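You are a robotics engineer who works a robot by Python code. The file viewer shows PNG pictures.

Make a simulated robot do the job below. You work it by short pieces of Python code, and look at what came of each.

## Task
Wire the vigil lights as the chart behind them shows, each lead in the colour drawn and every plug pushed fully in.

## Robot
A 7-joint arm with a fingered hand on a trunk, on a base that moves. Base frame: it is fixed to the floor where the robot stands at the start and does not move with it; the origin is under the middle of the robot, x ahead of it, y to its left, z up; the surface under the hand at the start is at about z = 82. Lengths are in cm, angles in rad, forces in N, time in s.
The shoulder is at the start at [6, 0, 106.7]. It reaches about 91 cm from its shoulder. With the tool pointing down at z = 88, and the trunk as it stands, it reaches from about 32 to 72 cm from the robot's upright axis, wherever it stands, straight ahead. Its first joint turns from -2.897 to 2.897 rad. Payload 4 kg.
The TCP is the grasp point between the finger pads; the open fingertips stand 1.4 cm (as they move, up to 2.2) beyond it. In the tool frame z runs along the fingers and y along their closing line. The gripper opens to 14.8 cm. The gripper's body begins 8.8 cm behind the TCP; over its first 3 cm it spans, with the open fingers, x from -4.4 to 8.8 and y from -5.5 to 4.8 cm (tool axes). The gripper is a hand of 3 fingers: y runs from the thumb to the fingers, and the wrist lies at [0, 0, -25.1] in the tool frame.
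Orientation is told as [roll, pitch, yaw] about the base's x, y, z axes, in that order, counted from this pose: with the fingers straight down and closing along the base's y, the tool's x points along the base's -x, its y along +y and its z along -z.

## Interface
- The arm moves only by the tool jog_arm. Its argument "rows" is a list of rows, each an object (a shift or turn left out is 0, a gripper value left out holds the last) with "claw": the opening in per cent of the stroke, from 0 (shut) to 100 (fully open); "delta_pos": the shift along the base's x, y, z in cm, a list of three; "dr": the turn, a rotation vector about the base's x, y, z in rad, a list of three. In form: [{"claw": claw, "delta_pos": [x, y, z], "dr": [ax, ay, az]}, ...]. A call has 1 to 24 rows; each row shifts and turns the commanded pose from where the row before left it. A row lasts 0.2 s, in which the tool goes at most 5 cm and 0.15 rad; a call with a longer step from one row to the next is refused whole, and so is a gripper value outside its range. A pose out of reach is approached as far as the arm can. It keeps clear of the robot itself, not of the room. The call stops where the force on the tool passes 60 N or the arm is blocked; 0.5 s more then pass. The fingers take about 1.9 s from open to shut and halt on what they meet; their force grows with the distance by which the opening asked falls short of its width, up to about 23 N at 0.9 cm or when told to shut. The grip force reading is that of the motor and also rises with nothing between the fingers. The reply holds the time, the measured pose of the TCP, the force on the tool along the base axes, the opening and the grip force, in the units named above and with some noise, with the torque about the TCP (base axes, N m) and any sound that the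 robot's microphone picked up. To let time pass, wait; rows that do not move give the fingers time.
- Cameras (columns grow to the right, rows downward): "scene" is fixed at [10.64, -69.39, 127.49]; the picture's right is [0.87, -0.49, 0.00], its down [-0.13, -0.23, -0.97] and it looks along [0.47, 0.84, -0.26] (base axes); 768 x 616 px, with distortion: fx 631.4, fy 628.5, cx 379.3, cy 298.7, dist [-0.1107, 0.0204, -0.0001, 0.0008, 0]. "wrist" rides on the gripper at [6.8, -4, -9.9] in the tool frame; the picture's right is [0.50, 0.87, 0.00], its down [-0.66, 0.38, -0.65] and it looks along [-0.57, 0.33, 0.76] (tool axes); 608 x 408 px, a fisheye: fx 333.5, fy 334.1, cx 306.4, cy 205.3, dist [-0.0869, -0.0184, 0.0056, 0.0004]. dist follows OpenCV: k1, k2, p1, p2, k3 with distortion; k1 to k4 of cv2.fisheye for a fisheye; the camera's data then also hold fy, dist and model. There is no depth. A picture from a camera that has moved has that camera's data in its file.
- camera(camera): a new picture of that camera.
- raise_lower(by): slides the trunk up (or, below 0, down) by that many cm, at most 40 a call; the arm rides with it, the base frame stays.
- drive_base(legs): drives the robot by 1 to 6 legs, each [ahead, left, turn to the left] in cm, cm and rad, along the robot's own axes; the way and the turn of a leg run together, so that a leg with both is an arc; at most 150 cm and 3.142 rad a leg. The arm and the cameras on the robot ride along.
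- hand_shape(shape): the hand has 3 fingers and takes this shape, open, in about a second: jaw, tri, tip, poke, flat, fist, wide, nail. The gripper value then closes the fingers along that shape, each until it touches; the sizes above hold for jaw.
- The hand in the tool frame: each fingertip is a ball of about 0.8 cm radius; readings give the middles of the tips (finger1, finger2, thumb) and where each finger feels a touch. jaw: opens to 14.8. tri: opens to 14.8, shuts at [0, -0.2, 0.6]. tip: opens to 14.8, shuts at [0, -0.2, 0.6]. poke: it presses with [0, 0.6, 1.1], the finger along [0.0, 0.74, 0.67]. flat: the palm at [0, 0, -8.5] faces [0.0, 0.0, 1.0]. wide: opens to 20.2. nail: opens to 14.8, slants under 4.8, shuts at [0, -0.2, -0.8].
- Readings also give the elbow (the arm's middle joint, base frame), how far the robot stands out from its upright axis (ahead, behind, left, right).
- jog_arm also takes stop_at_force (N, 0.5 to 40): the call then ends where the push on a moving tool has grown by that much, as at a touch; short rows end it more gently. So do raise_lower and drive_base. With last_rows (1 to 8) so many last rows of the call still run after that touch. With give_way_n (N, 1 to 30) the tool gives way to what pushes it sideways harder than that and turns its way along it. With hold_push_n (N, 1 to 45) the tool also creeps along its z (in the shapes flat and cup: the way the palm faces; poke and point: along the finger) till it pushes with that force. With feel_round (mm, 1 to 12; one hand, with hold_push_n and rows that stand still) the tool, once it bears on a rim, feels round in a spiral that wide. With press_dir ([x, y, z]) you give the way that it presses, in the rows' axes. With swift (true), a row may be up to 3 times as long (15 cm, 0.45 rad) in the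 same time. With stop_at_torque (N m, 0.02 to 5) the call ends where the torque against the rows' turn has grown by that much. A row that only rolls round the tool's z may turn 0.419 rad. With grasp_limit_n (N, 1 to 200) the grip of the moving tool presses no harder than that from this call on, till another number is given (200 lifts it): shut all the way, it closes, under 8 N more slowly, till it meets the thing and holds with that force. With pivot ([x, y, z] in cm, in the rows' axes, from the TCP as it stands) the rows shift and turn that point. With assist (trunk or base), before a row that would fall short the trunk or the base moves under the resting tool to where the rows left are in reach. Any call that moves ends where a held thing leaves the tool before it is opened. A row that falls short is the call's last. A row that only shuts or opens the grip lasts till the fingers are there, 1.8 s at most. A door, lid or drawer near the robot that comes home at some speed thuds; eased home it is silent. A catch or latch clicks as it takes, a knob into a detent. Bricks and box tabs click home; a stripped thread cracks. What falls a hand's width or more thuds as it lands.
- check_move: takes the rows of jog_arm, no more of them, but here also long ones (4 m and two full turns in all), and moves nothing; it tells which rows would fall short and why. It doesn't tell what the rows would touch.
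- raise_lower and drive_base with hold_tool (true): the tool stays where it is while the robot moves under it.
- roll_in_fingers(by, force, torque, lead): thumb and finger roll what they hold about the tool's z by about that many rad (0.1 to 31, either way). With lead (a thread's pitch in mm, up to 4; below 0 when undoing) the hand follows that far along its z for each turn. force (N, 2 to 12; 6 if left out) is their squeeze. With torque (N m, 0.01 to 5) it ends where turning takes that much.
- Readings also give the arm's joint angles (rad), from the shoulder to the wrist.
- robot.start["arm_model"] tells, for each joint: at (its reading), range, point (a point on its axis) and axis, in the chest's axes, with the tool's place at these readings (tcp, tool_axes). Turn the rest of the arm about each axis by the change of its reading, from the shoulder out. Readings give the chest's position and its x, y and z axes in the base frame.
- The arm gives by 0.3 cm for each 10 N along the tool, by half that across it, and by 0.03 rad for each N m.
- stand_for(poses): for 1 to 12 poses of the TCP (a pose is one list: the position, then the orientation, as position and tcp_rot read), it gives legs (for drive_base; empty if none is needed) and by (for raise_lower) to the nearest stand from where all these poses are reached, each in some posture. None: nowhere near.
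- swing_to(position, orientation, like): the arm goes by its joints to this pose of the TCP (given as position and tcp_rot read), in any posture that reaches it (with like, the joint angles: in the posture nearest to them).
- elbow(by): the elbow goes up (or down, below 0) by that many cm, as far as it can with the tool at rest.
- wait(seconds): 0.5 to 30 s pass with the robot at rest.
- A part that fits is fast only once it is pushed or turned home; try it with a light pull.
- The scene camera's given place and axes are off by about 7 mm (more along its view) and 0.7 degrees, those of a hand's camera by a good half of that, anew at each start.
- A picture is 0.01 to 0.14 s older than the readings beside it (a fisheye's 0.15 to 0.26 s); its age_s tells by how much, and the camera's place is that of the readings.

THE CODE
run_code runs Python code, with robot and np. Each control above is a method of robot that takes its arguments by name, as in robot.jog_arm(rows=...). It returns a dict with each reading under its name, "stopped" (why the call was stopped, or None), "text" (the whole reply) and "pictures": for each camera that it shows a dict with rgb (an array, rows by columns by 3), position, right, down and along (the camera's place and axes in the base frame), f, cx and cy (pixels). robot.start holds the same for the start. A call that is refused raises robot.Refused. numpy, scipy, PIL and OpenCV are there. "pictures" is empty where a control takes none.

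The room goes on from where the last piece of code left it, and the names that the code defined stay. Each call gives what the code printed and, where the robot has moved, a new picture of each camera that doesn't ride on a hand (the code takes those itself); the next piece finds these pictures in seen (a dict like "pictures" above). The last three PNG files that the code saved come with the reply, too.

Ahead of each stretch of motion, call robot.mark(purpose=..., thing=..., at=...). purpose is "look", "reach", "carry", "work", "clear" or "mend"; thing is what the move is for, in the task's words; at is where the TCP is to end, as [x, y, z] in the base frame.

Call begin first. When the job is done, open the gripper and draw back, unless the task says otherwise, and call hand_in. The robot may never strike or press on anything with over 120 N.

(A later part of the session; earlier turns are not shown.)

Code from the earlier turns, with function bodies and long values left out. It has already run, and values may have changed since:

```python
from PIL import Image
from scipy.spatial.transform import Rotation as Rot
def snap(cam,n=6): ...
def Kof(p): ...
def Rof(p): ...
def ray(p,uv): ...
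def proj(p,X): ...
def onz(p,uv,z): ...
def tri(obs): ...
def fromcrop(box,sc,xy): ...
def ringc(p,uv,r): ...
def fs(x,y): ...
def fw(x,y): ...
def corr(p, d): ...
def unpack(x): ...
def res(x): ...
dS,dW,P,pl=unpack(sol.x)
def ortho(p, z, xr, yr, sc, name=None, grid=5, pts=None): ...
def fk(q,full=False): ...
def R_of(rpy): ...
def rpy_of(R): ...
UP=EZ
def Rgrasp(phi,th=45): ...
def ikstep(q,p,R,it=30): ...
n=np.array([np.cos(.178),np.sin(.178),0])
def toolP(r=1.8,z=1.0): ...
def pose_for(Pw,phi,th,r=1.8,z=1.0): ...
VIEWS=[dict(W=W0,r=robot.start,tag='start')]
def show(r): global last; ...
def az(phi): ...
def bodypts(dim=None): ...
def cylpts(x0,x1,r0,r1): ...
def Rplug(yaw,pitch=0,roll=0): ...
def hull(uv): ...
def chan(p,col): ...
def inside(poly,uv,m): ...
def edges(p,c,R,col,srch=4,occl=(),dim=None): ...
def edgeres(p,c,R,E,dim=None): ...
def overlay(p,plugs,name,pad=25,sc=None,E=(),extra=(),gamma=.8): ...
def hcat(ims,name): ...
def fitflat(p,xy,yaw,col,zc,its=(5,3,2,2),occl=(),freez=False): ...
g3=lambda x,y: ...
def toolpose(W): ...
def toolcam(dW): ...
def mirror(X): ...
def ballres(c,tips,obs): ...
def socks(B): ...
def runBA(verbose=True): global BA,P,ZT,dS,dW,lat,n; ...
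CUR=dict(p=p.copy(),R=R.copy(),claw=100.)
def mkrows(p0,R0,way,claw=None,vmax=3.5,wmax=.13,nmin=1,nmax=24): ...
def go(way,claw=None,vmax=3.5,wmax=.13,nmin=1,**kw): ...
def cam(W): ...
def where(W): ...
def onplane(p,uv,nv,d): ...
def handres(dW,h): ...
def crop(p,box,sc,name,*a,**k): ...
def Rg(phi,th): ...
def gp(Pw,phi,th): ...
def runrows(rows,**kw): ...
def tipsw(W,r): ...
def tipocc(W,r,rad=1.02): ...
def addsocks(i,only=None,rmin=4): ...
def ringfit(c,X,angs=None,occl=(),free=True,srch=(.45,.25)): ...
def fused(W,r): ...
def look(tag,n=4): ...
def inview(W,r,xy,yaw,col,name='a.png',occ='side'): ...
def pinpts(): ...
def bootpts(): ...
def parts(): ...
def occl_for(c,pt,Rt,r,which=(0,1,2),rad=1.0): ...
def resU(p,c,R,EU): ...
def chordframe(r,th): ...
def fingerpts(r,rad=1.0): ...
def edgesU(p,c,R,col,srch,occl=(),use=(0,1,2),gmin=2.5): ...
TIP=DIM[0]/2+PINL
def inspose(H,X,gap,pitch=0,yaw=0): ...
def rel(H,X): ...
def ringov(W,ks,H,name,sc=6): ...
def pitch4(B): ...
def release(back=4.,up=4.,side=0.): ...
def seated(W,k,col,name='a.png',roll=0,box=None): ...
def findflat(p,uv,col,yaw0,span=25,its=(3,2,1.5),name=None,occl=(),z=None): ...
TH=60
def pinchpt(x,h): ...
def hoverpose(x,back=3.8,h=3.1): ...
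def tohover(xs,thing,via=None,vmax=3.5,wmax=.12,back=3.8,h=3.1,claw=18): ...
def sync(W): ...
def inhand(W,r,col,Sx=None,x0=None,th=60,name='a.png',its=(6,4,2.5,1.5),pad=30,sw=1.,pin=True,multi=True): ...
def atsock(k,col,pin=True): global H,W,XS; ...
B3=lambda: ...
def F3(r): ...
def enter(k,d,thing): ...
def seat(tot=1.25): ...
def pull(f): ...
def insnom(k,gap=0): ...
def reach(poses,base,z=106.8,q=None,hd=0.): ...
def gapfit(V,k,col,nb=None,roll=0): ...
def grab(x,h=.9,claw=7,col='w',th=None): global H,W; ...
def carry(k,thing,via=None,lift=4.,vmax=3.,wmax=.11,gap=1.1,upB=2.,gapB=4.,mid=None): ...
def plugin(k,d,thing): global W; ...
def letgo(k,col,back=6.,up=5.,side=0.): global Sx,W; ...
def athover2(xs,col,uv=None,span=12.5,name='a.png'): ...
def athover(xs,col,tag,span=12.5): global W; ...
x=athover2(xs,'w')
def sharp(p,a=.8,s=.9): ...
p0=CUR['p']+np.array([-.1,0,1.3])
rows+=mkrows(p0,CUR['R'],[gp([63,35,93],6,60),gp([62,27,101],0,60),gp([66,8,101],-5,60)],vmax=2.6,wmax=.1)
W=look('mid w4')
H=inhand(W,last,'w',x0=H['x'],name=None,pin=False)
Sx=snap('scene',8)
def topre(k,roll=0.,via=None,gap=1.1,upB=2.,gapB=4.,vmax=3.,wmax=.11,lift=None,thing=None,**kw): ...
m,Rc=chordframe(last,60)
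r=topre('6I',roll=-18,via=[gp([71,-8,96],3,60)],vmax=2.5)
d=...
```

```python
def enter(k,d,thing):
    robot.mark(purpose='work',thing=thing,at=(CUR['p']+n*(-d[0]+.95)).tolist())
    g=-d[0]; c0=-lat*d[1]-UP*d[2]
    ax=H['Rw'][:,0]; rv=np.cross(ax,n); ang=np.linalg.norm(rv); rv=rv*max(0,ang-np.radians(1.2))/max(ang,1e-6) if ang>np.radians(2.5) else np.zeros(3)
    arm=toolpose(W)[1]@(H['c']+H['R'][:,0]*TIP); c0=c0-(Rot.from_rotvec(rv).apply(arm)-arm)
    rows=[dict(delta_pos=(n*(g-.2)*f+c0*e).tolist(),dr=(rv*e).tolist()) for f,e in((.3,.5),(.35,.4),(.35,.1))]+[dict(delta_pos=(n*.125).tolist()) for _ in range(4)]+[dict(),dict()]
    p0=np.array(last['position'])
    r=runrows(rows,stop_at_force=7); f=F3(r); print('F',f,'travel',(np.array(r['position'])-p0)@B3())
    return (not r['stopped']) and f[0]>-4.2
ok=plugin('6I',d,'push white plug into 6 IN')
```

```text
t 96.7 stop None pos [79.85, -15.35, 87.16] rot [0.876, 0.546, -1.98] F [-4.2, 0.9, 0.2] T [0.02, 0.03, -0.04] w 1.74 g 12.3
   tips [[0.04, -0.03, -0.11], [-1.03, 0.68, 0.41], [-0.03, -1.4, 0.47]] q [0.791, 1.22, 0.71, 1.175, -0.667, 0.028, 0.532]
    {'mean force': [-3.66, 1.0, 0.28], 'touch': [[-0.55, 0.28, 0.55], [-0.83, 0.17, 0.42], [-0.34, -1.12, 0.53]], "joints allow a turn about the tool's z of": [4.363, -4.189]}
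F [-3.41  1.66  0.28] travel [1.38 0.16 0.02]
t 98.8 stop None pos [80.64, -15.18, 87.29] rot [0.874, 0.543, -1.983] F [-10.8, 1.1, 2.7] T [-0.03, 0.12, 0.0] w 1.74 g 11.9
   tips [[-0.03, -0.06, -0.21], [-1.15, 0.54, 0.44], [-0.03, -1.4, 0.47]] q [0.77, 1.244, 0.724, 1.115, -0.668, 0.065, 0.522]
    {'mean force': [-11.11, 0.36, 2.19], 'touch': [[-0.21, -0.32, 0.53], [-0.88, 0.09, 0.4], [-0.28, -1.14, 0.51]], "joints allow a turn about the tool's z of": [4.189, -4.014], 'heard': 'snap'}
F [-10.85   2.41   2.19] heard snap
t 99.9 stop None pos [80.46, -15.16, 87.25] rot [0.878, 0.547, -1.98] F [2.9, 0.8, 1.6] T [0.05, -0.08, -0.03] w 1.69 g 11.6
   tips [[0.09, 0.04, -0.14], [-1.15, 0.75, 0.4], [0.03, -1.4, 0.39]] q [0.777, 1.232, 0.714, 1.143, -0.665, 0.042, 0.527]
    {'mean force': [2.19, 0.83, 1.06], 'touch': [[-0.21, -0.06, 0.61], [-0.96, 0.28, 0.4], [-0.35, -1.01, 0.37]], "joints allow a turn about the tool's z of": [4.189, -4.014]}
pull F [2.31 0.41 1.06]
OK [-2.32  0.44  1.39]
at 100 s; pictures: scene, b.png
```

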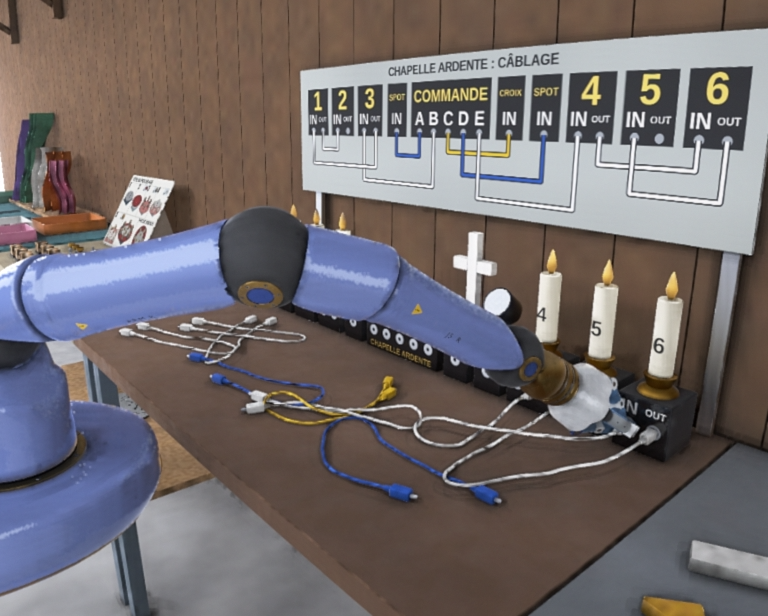

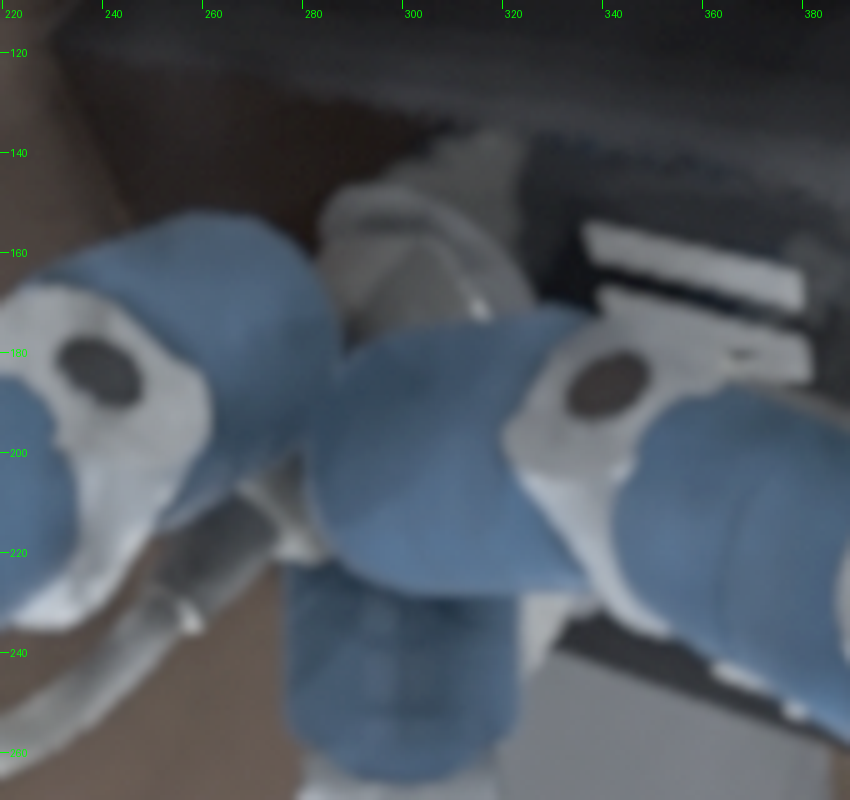

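```python
letgo('6I','w',7.,8.,2.)
Sx=snap('scene',16)
crop(sharp(Sx),(175,335,465,475),6.5,'b.png',20)
ortho(corr(Sx,dS),ZT+.4,(22,80),(-20,66),22,'c.png')
```

```text
t 102.1 stop None pos [73.16, -14.51, 95.23] rot [0.874, 0.546, -1.977] F [0.3, 0.3, -0.3] T [0.02, -0.01, 0.01] w 2.67 g 0.0
   tips [[1.79, 1.13, 0.5], [-1.79, 0.97, 0.63], [0.04, -2.05, 0.59]] q [0.942, 0.913, 0.733, 1.538, -0.597, -0.023, 0.571]
    {"joints allow a turn about the tool's z of": [5.236, -4.712]}
tool(cam) [ 73.11 -14.53  95.16] minus cmd [-0.07  0.02  0.06] minus reading [-0.05 -0.02 -0.07] rot err [-0.06  0.26  0.01]
after 6I 6I gap 0.12 yaw -2.6 pitch 0.3 roll -7.3 ring off [ 0.03 -0.  ] 32
at 102 s; pictures: scene, a.png, b.png, c.png
```

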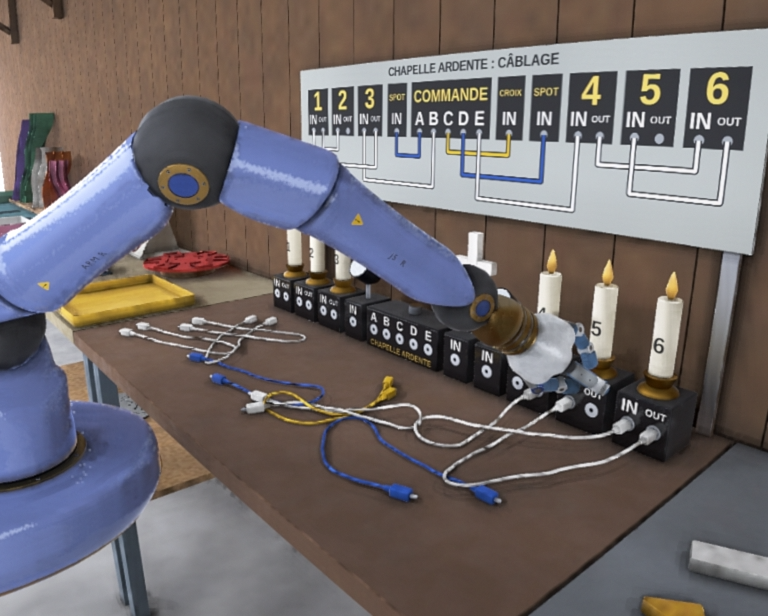

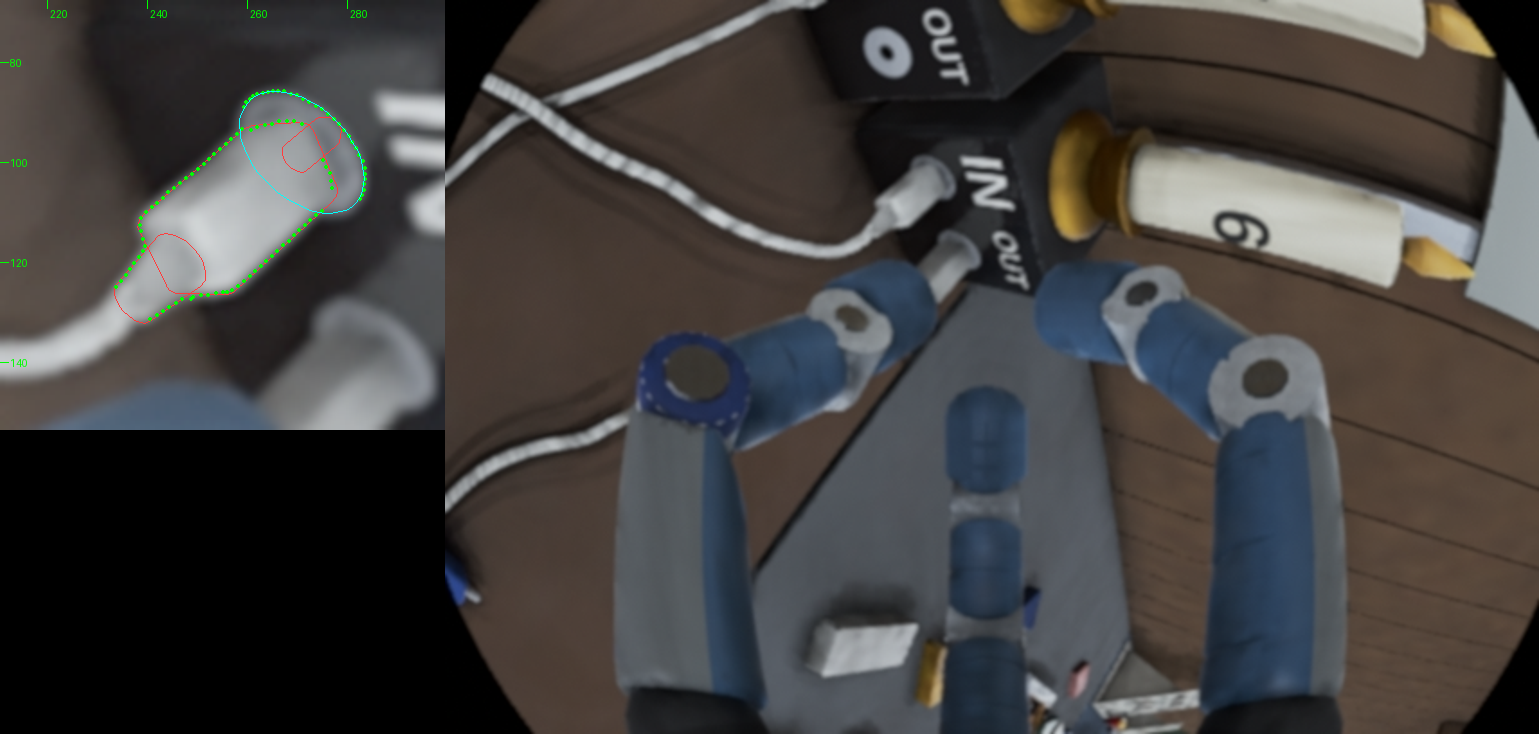

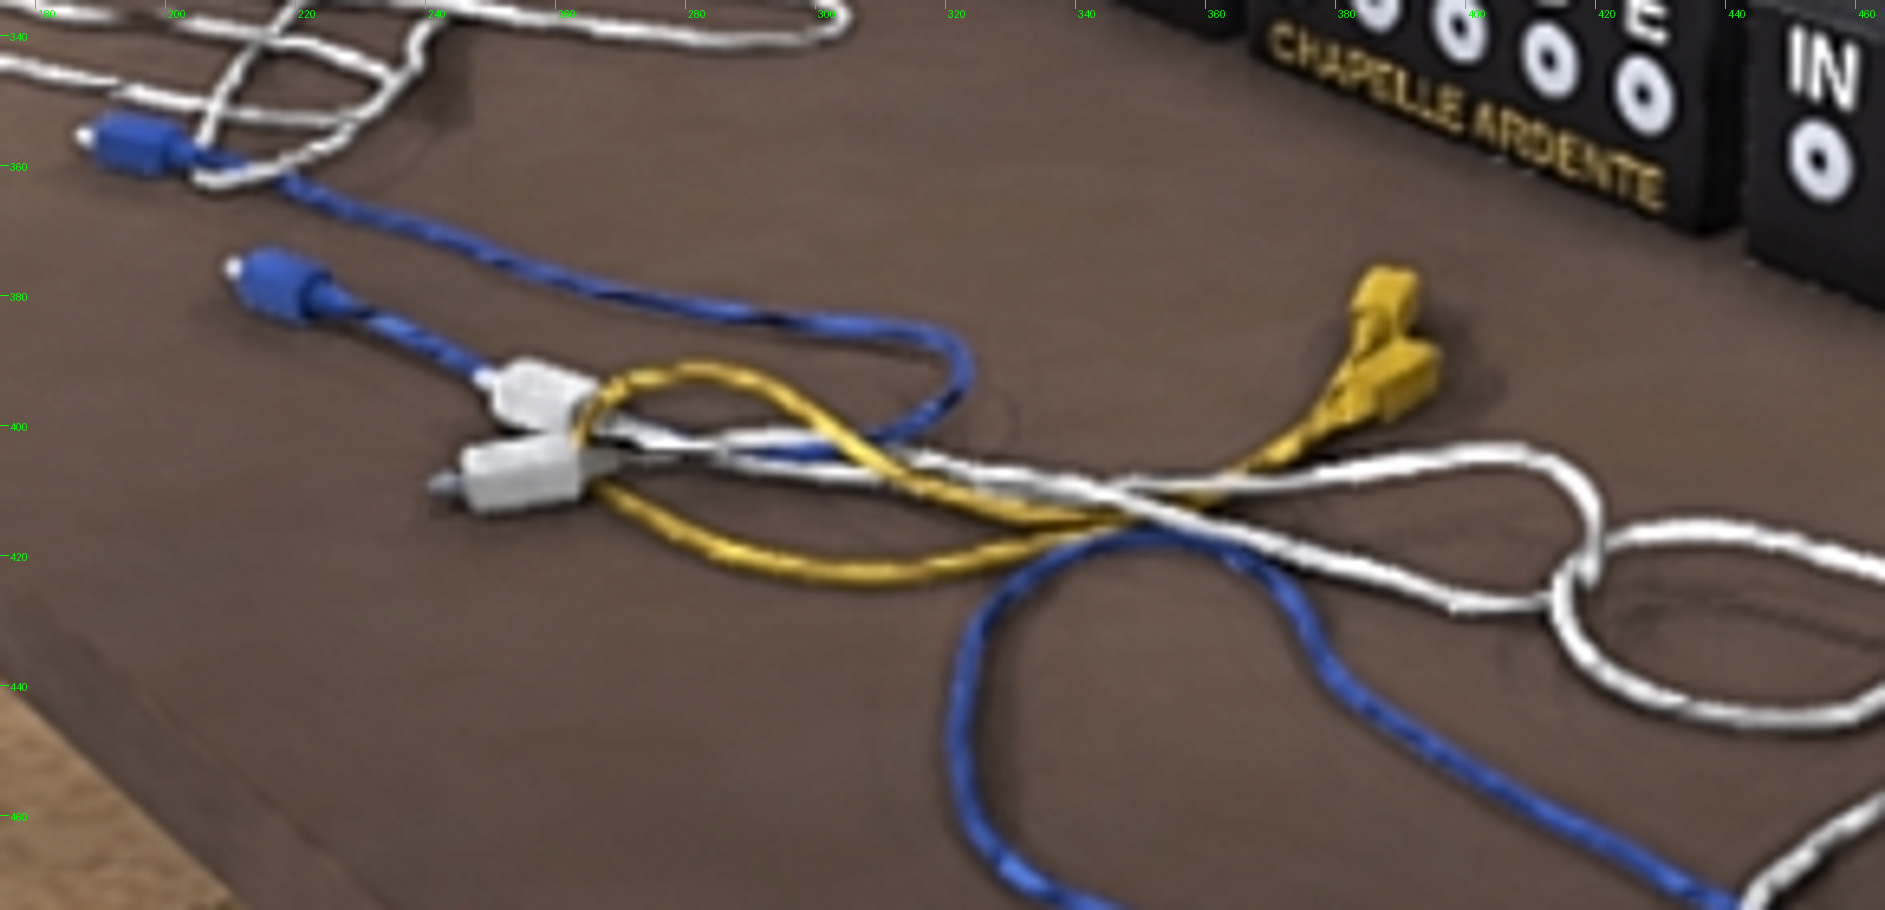

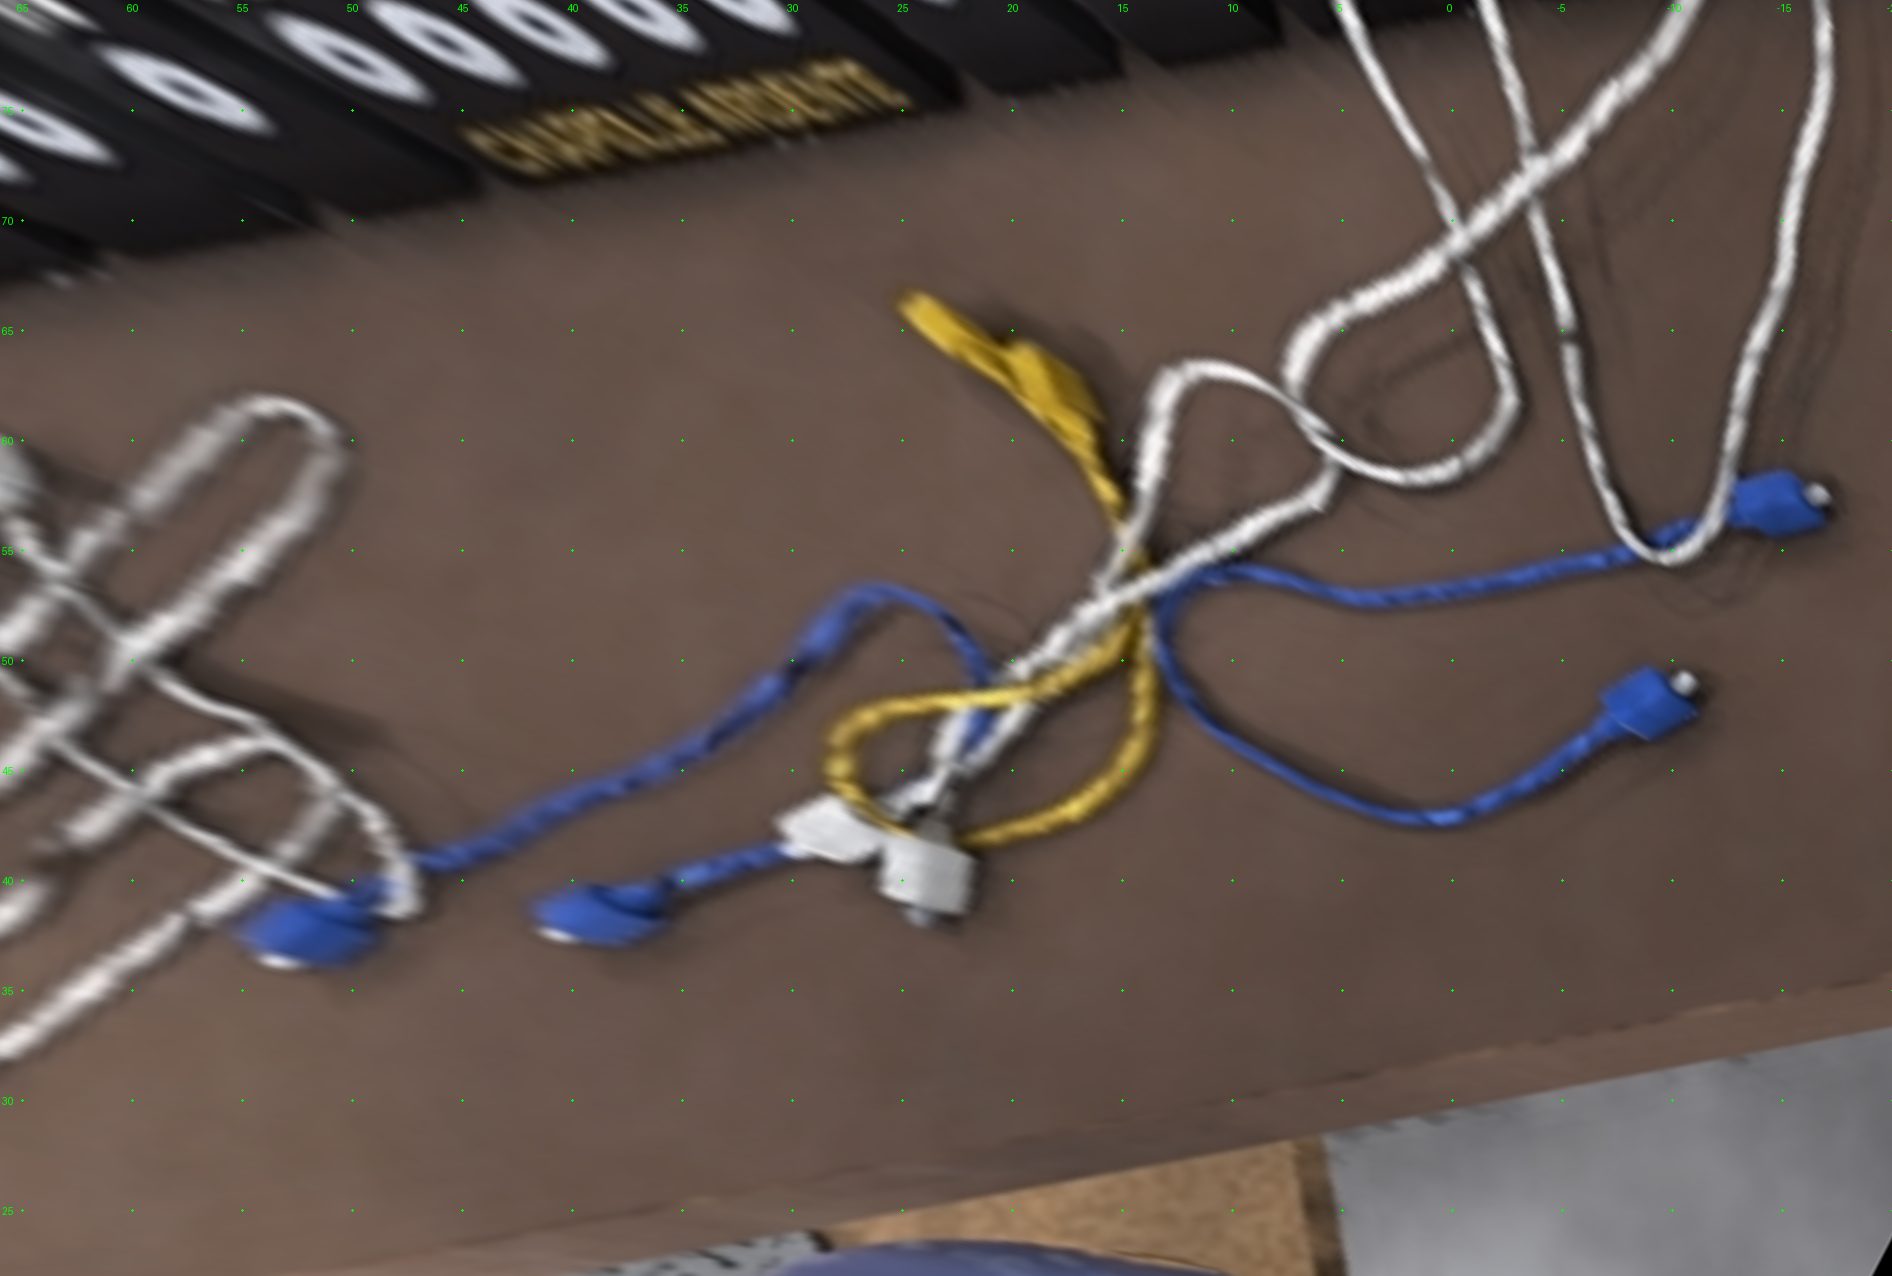

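```python
cs=corr(Sx,dS)
xs,im1=findflat(cs,(387.3,379.6),'y',52,span=12.5); x1,im2=findflat(cs,(388.6,392.2),'y',25,span=12.5); hcat([im1,im2],'b.png')
r=tohover(xs,'yellow plug for C',via=[gp([64,5,97],30,60)])
x=athover(xs,'y','hover y2'); addsocks(len(VIEWS)-1,only=['A','B','C','D','E','X'])
```

```text
plug [64.25 21.72 53.35] score 28/34 rms 0.32
plug [62.   17.59 28.31] score 33/48 rms 0.54
t 105.3 stop None pos [61.57, 17.95, 86.09] rot [0.714, 0.851, -1.358] F [0.7, 0.0, 0.5] T [-0.02, -0.01, 0.02] w 2.67 g 0.0
   tips [[1.79, 1.13, 0.5], [-1.79, 0.97, 0.63], [0.04, -2.05, 0.59]] q [1.047, 1.412, 1.204, 1.885, -0.827, 0.169, 0.291]
    {"joints allow a turn about the tool's z of": [4.538, -3.665]}
tool(cam) [61.54 18.05 86.11] minus cmd [ 0.   -0.02 -0.02] minus reading [-0.03  0.1   0.02] rot err [ 0.07 -0.13 -0.4 ]
plug [64.41 21.99 46.99] score 75/86 rms 0.29
  C off [0.06 0.08] R 1.147 rms 0.01
  D off [0.09 0.09] R 1.146 rms 0.01
  E off [0.09 0.09] R 1.137 rms 0.01
at 105 s; pictures: scene, b.png, a.png
```

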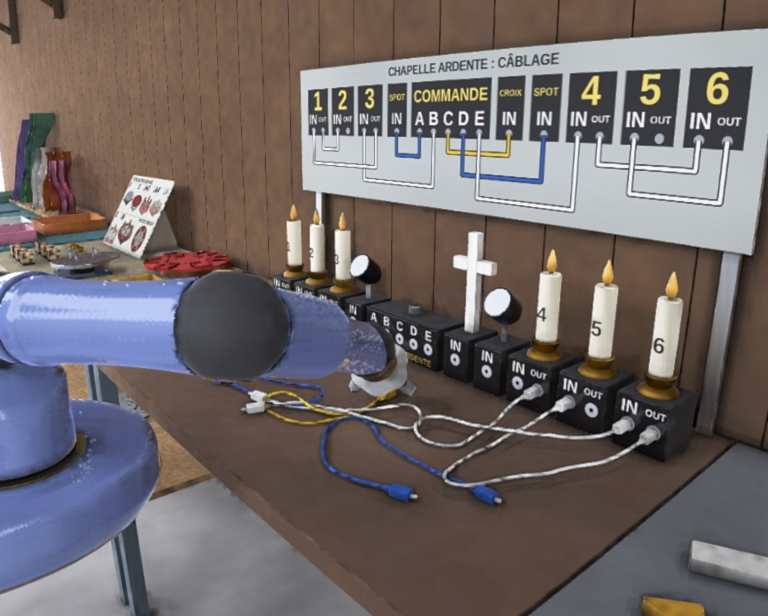

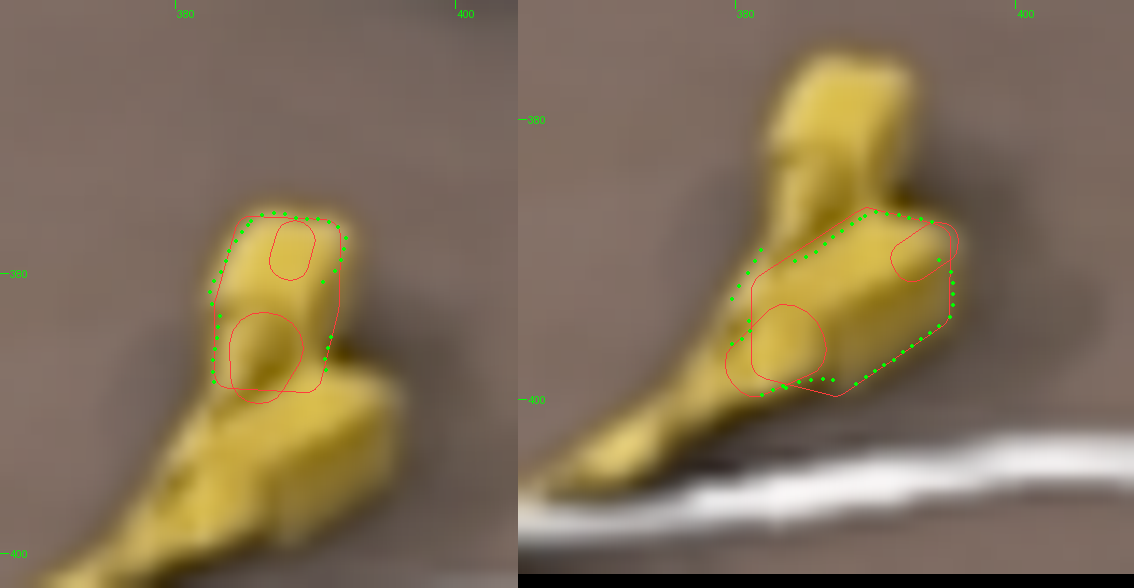

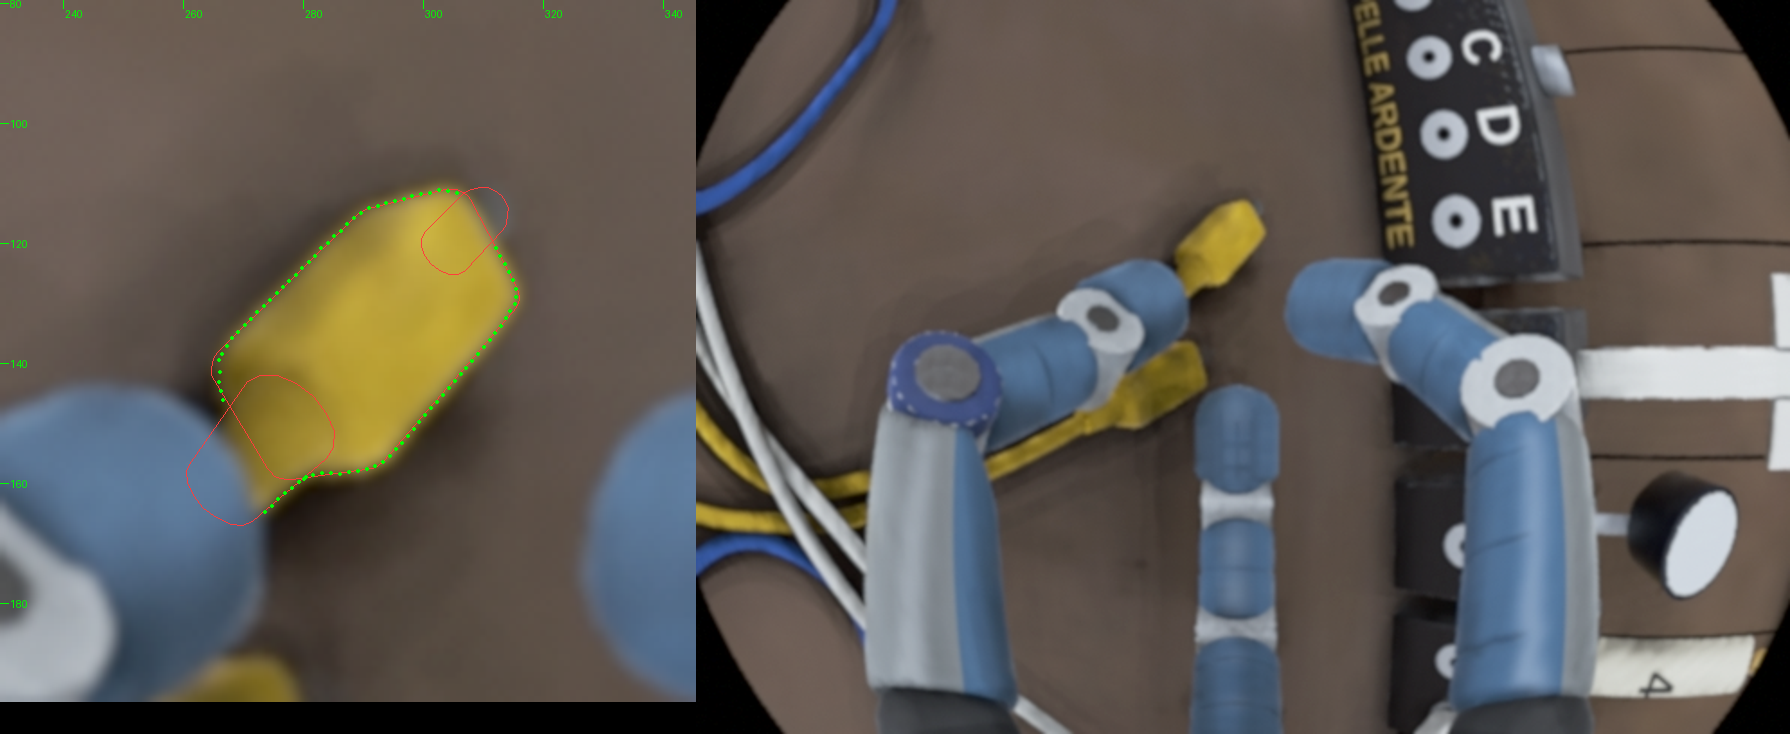

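```python
print(last['elbow'])
BACK=.58
r=grab(x,col='y')
```

```text
[25.0, -18.11, 110.8]
t 108.2 stop None pos [64.06, 21.32, 84.01] rot [0.708, 0.849, -1.465] F [1.1, -0.7, 0.4] T [0.01, 0.01, 0.05] w 1.87 g 11.6
   tips [[0.39, 0.25, -0.19], [-1.0, 0.85, 0.37], [0.02, -1.4, 0.39]] q [0.836, 1.285, 1.011, 1.862, -0.74, -0.101, 0.407]
    {'mean force': [0.17, -0.12, -0.03], 'touch': [[-0.2, 0.45, 0.74], [-0.88, 0.3, 0.45], [-0.21, -0.9, 0.46]], "joints allow a turn about the tool's z of": [5.061, -4.538]}
tool(cam) [63.96 21.43 84.02] minus cmd [ 0.01 -0.06  0.09] minus reading [-0.1   0.11  0.01] rot err [-0.06  0.06  0.26]
inhand [ 0.67 -0.02 -0.33 -0.36 -1.74 -0.35] sd [0.05 0.04 0.07 1.34 2.43 2.73] n [[29, 27]] score 44 rms 0.27
[64.47 21.93  1.03] [49.12  2.   -5.44]
at 108 s; pictures: scene, a.png
```

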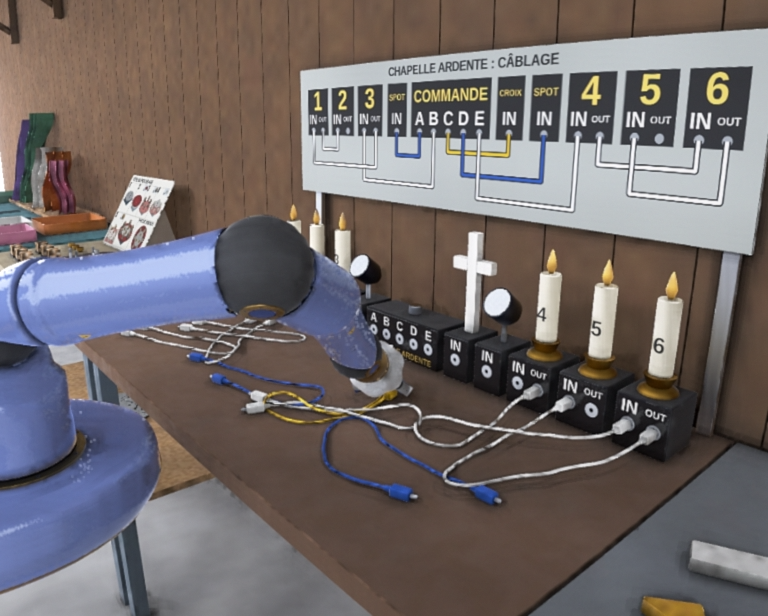

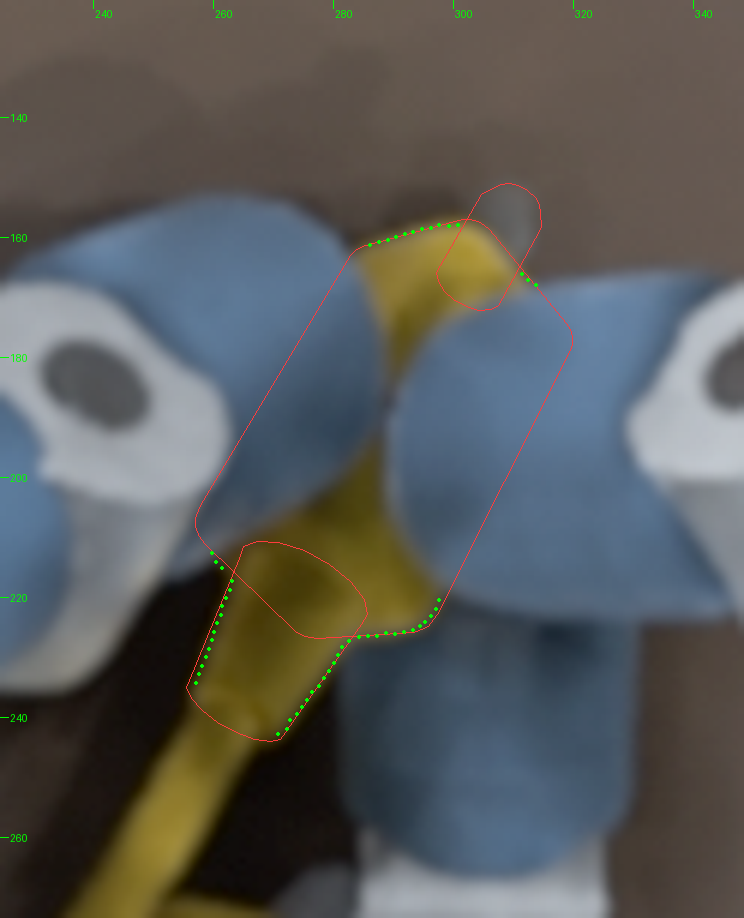

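```python
r=topre('C',lift=3.5,thing='yellow plug to C',upB=1.,gapB=3.5,vmax=2.2)
if r: d=atsock('C','y')
```

```text
t 110.8 stop None pos [69.57, 32.47, 86.82] rot [0.742, 0.87, -2.102] F [-0.4, 0.2, -0.3] T [0.01, 0.0, 0.01] w 1.87 g 12.2
   tips [[0.21, 0.08, -0.22], [-1.21, 0.73, 0.44], [0.02, -1.4, 0.39]] q [-0.033, 0.97, 0.534, 1.766, 0.531, -0.771, 0.344]
    {'touch': [None, [-0.88, 0.16, 0.46], [-0.22, -1.04, 0.42]], "joints allow a turn about the tool's z of": [4.014, -6.283]}
tool(cam) [69.57 32.48 86.84] minus cmd [-0.02  0.06  0.  ] minus reading [-0.    0.01  0.02] rot err [0.17 0.28 0.5 ]
inhand [ 0.73  0.   -0.38  0.61  0.21 -0.48] sd [0.05 0.04 0.05 1.11 1.47 2.54] n [[23, 21, 16]] score 43 rms 0.32
ring off [0.13 0.11] R 1.119 rms 0.009
tip rel (in,left,up) [-1.08 -0.01 -0.22] yaw err 0.2 pitch 1.9 roll 0.3
at 111 s; pictures: scene, a.png
```

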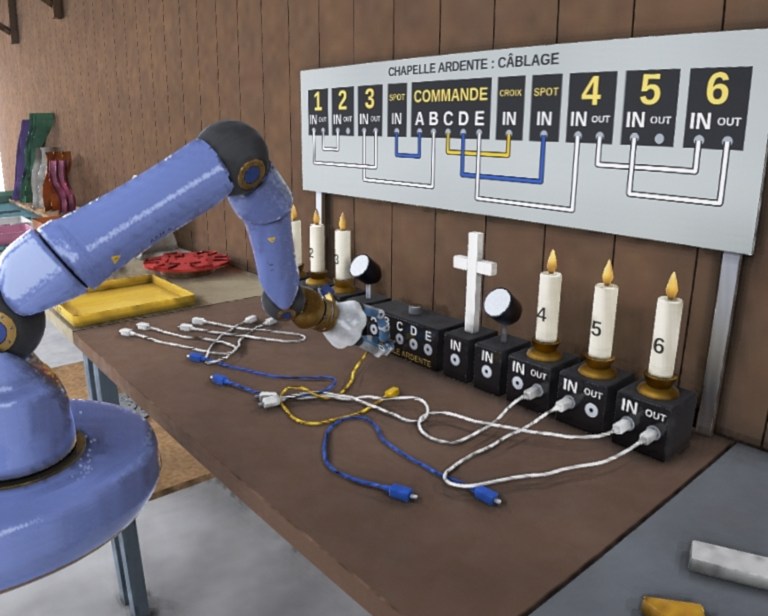

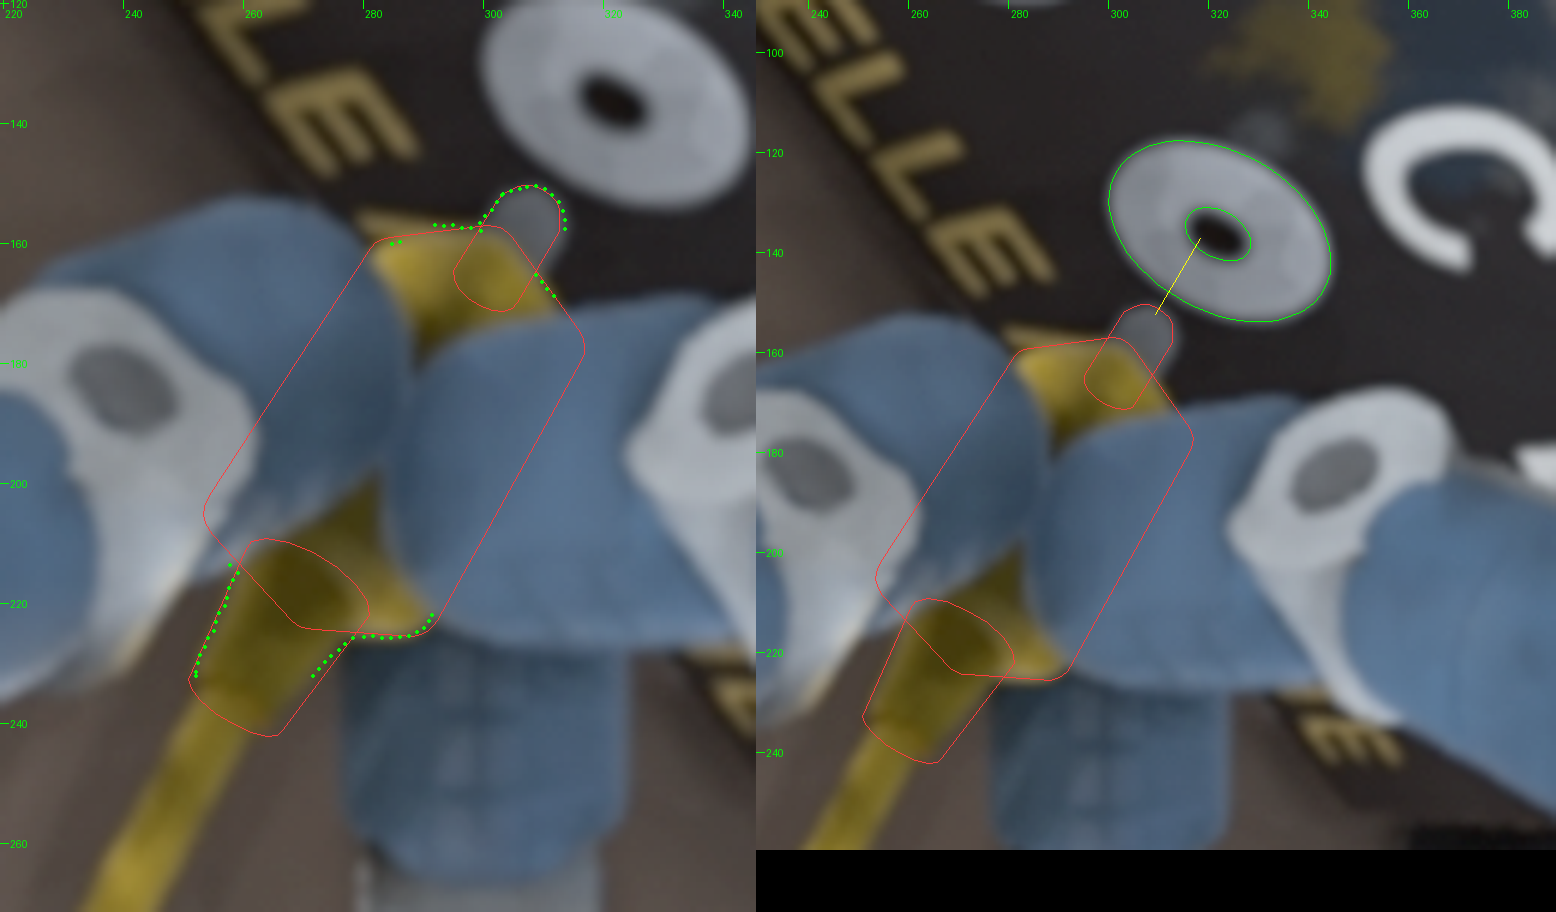

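```python
ok=plugin('C',d,'push yellow plug into C')
if ok:
    letgo('C','y',6.,6.,-1.)
    Sx=snap('scene',12); crop(sharp(Sx),(175,335,465,475),6.5,'b.png',20)
```

```text
t 112.9 stop None pos [70.83, 32.63, 87.06] rot [0.742, 0.87, -2.102] F [-2.6, -0.9, -0.5] T [-0.02, 0.03, -0.02] w 1.87 g 11.9
   tips [[0.21, 0.08, -0.22], [-1.21, 0.73, 0.44], [0.02, -1.4, 0.39]] q [-0.044, 0.983, 0.525, 1.714, 0.546, -0.737, 0.321]
    {'mean force': [-2.31, -0.43, -0.15], 'touch': [None, [-0.93, 0.21, 0.39], [-0.15, -1.01, 0.39]], "joints allow a turn about the tool's z of": [4.014, -6.283]}
F [-2.35  0.01 -0.15] travel [ 1.27 -0.08  0.24]
t 115.2 stop None pos [71.84, 32.89, 87.09] rot [0.74, 0.866, -2.099] F [-9.3, -1.5, 0.9] T [-0.01, 0.06, 0.07] w 2.08 g 12.3
   tips [[0.21, 0.08, -0.22], [-1.25, 0.67, 0.28], [-0.02, -1.54, 0.4]] q [-0.052, 0.993, 0.515, 1.67, 0.562, -0.705, 0.298]
    {'mean force': [-9.59, -1.9, 0.3], 'touch': [None, [-0.88, 0.12, 0.26], [-0.22, -1.08, 0.4]], "joints allow a turn about the tool's z of": [4.014, -6.283], 'heard': 'snap'}
F [-9.78 -0.09  0.3 ] heard snap
t 116.3 stop None pos [71.6, 32.93, 87.14] rot [0.744, 0.873, -2.099] F [3.2, 0.8, 0.4] T [-0.02, -0.02, 0.01] w 1.98 g 11.8
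   tips [[0.21, 0.08, -0.22], [-1.14, 0.66, 0.36], [-0.02, -1.54, 0.4]] q [-0.051, 0.991, 0.518, 1.684, 0.552, -0.721, 0.312]
    {'mean force': [3.65, 1.31, 0.25], 'touch': [None, [-0.91, 0.24, 0.42], [-0.2, -1.02, 0.41]], "joints allow a turn about the tool's z of": [4.014, -6.283]}
pull F [3.83 0.61 0.25]
OK [-2.1   0.18  1.28]
t 118.4 stop None pos [65.71, 30.71, 93.01] rot [0.743, 0.871, -2.1] F [-0.6, 0.3, 0.0] T [0.01, 0.01, 0.0] w 2.55 g 0.2
   tips [[1.67, 0.95, 0.52], [-1.76, 0.93, 0.56], [0.01, -2.02, 0.55]] q [0.017, 0.745, 0.567, 1.969, 0.59, -0.75, 0.368]
    {"joints allow a turn about the tool's z of": [4.014, -6.283]}
tool(cam) [65.66 30.76 93.04] minus cmd [-0.15  0.06 -0.01] minus reading [-0.05  0.05  0.03] rot err [0.15 0.2  0.52]
after C C gap 0.16 yaw -0.3 pitch 0.0 roll 3.7 ring off [-0.    0.05] 39
at 118 s; pictures: scene, a.png, b.png
```

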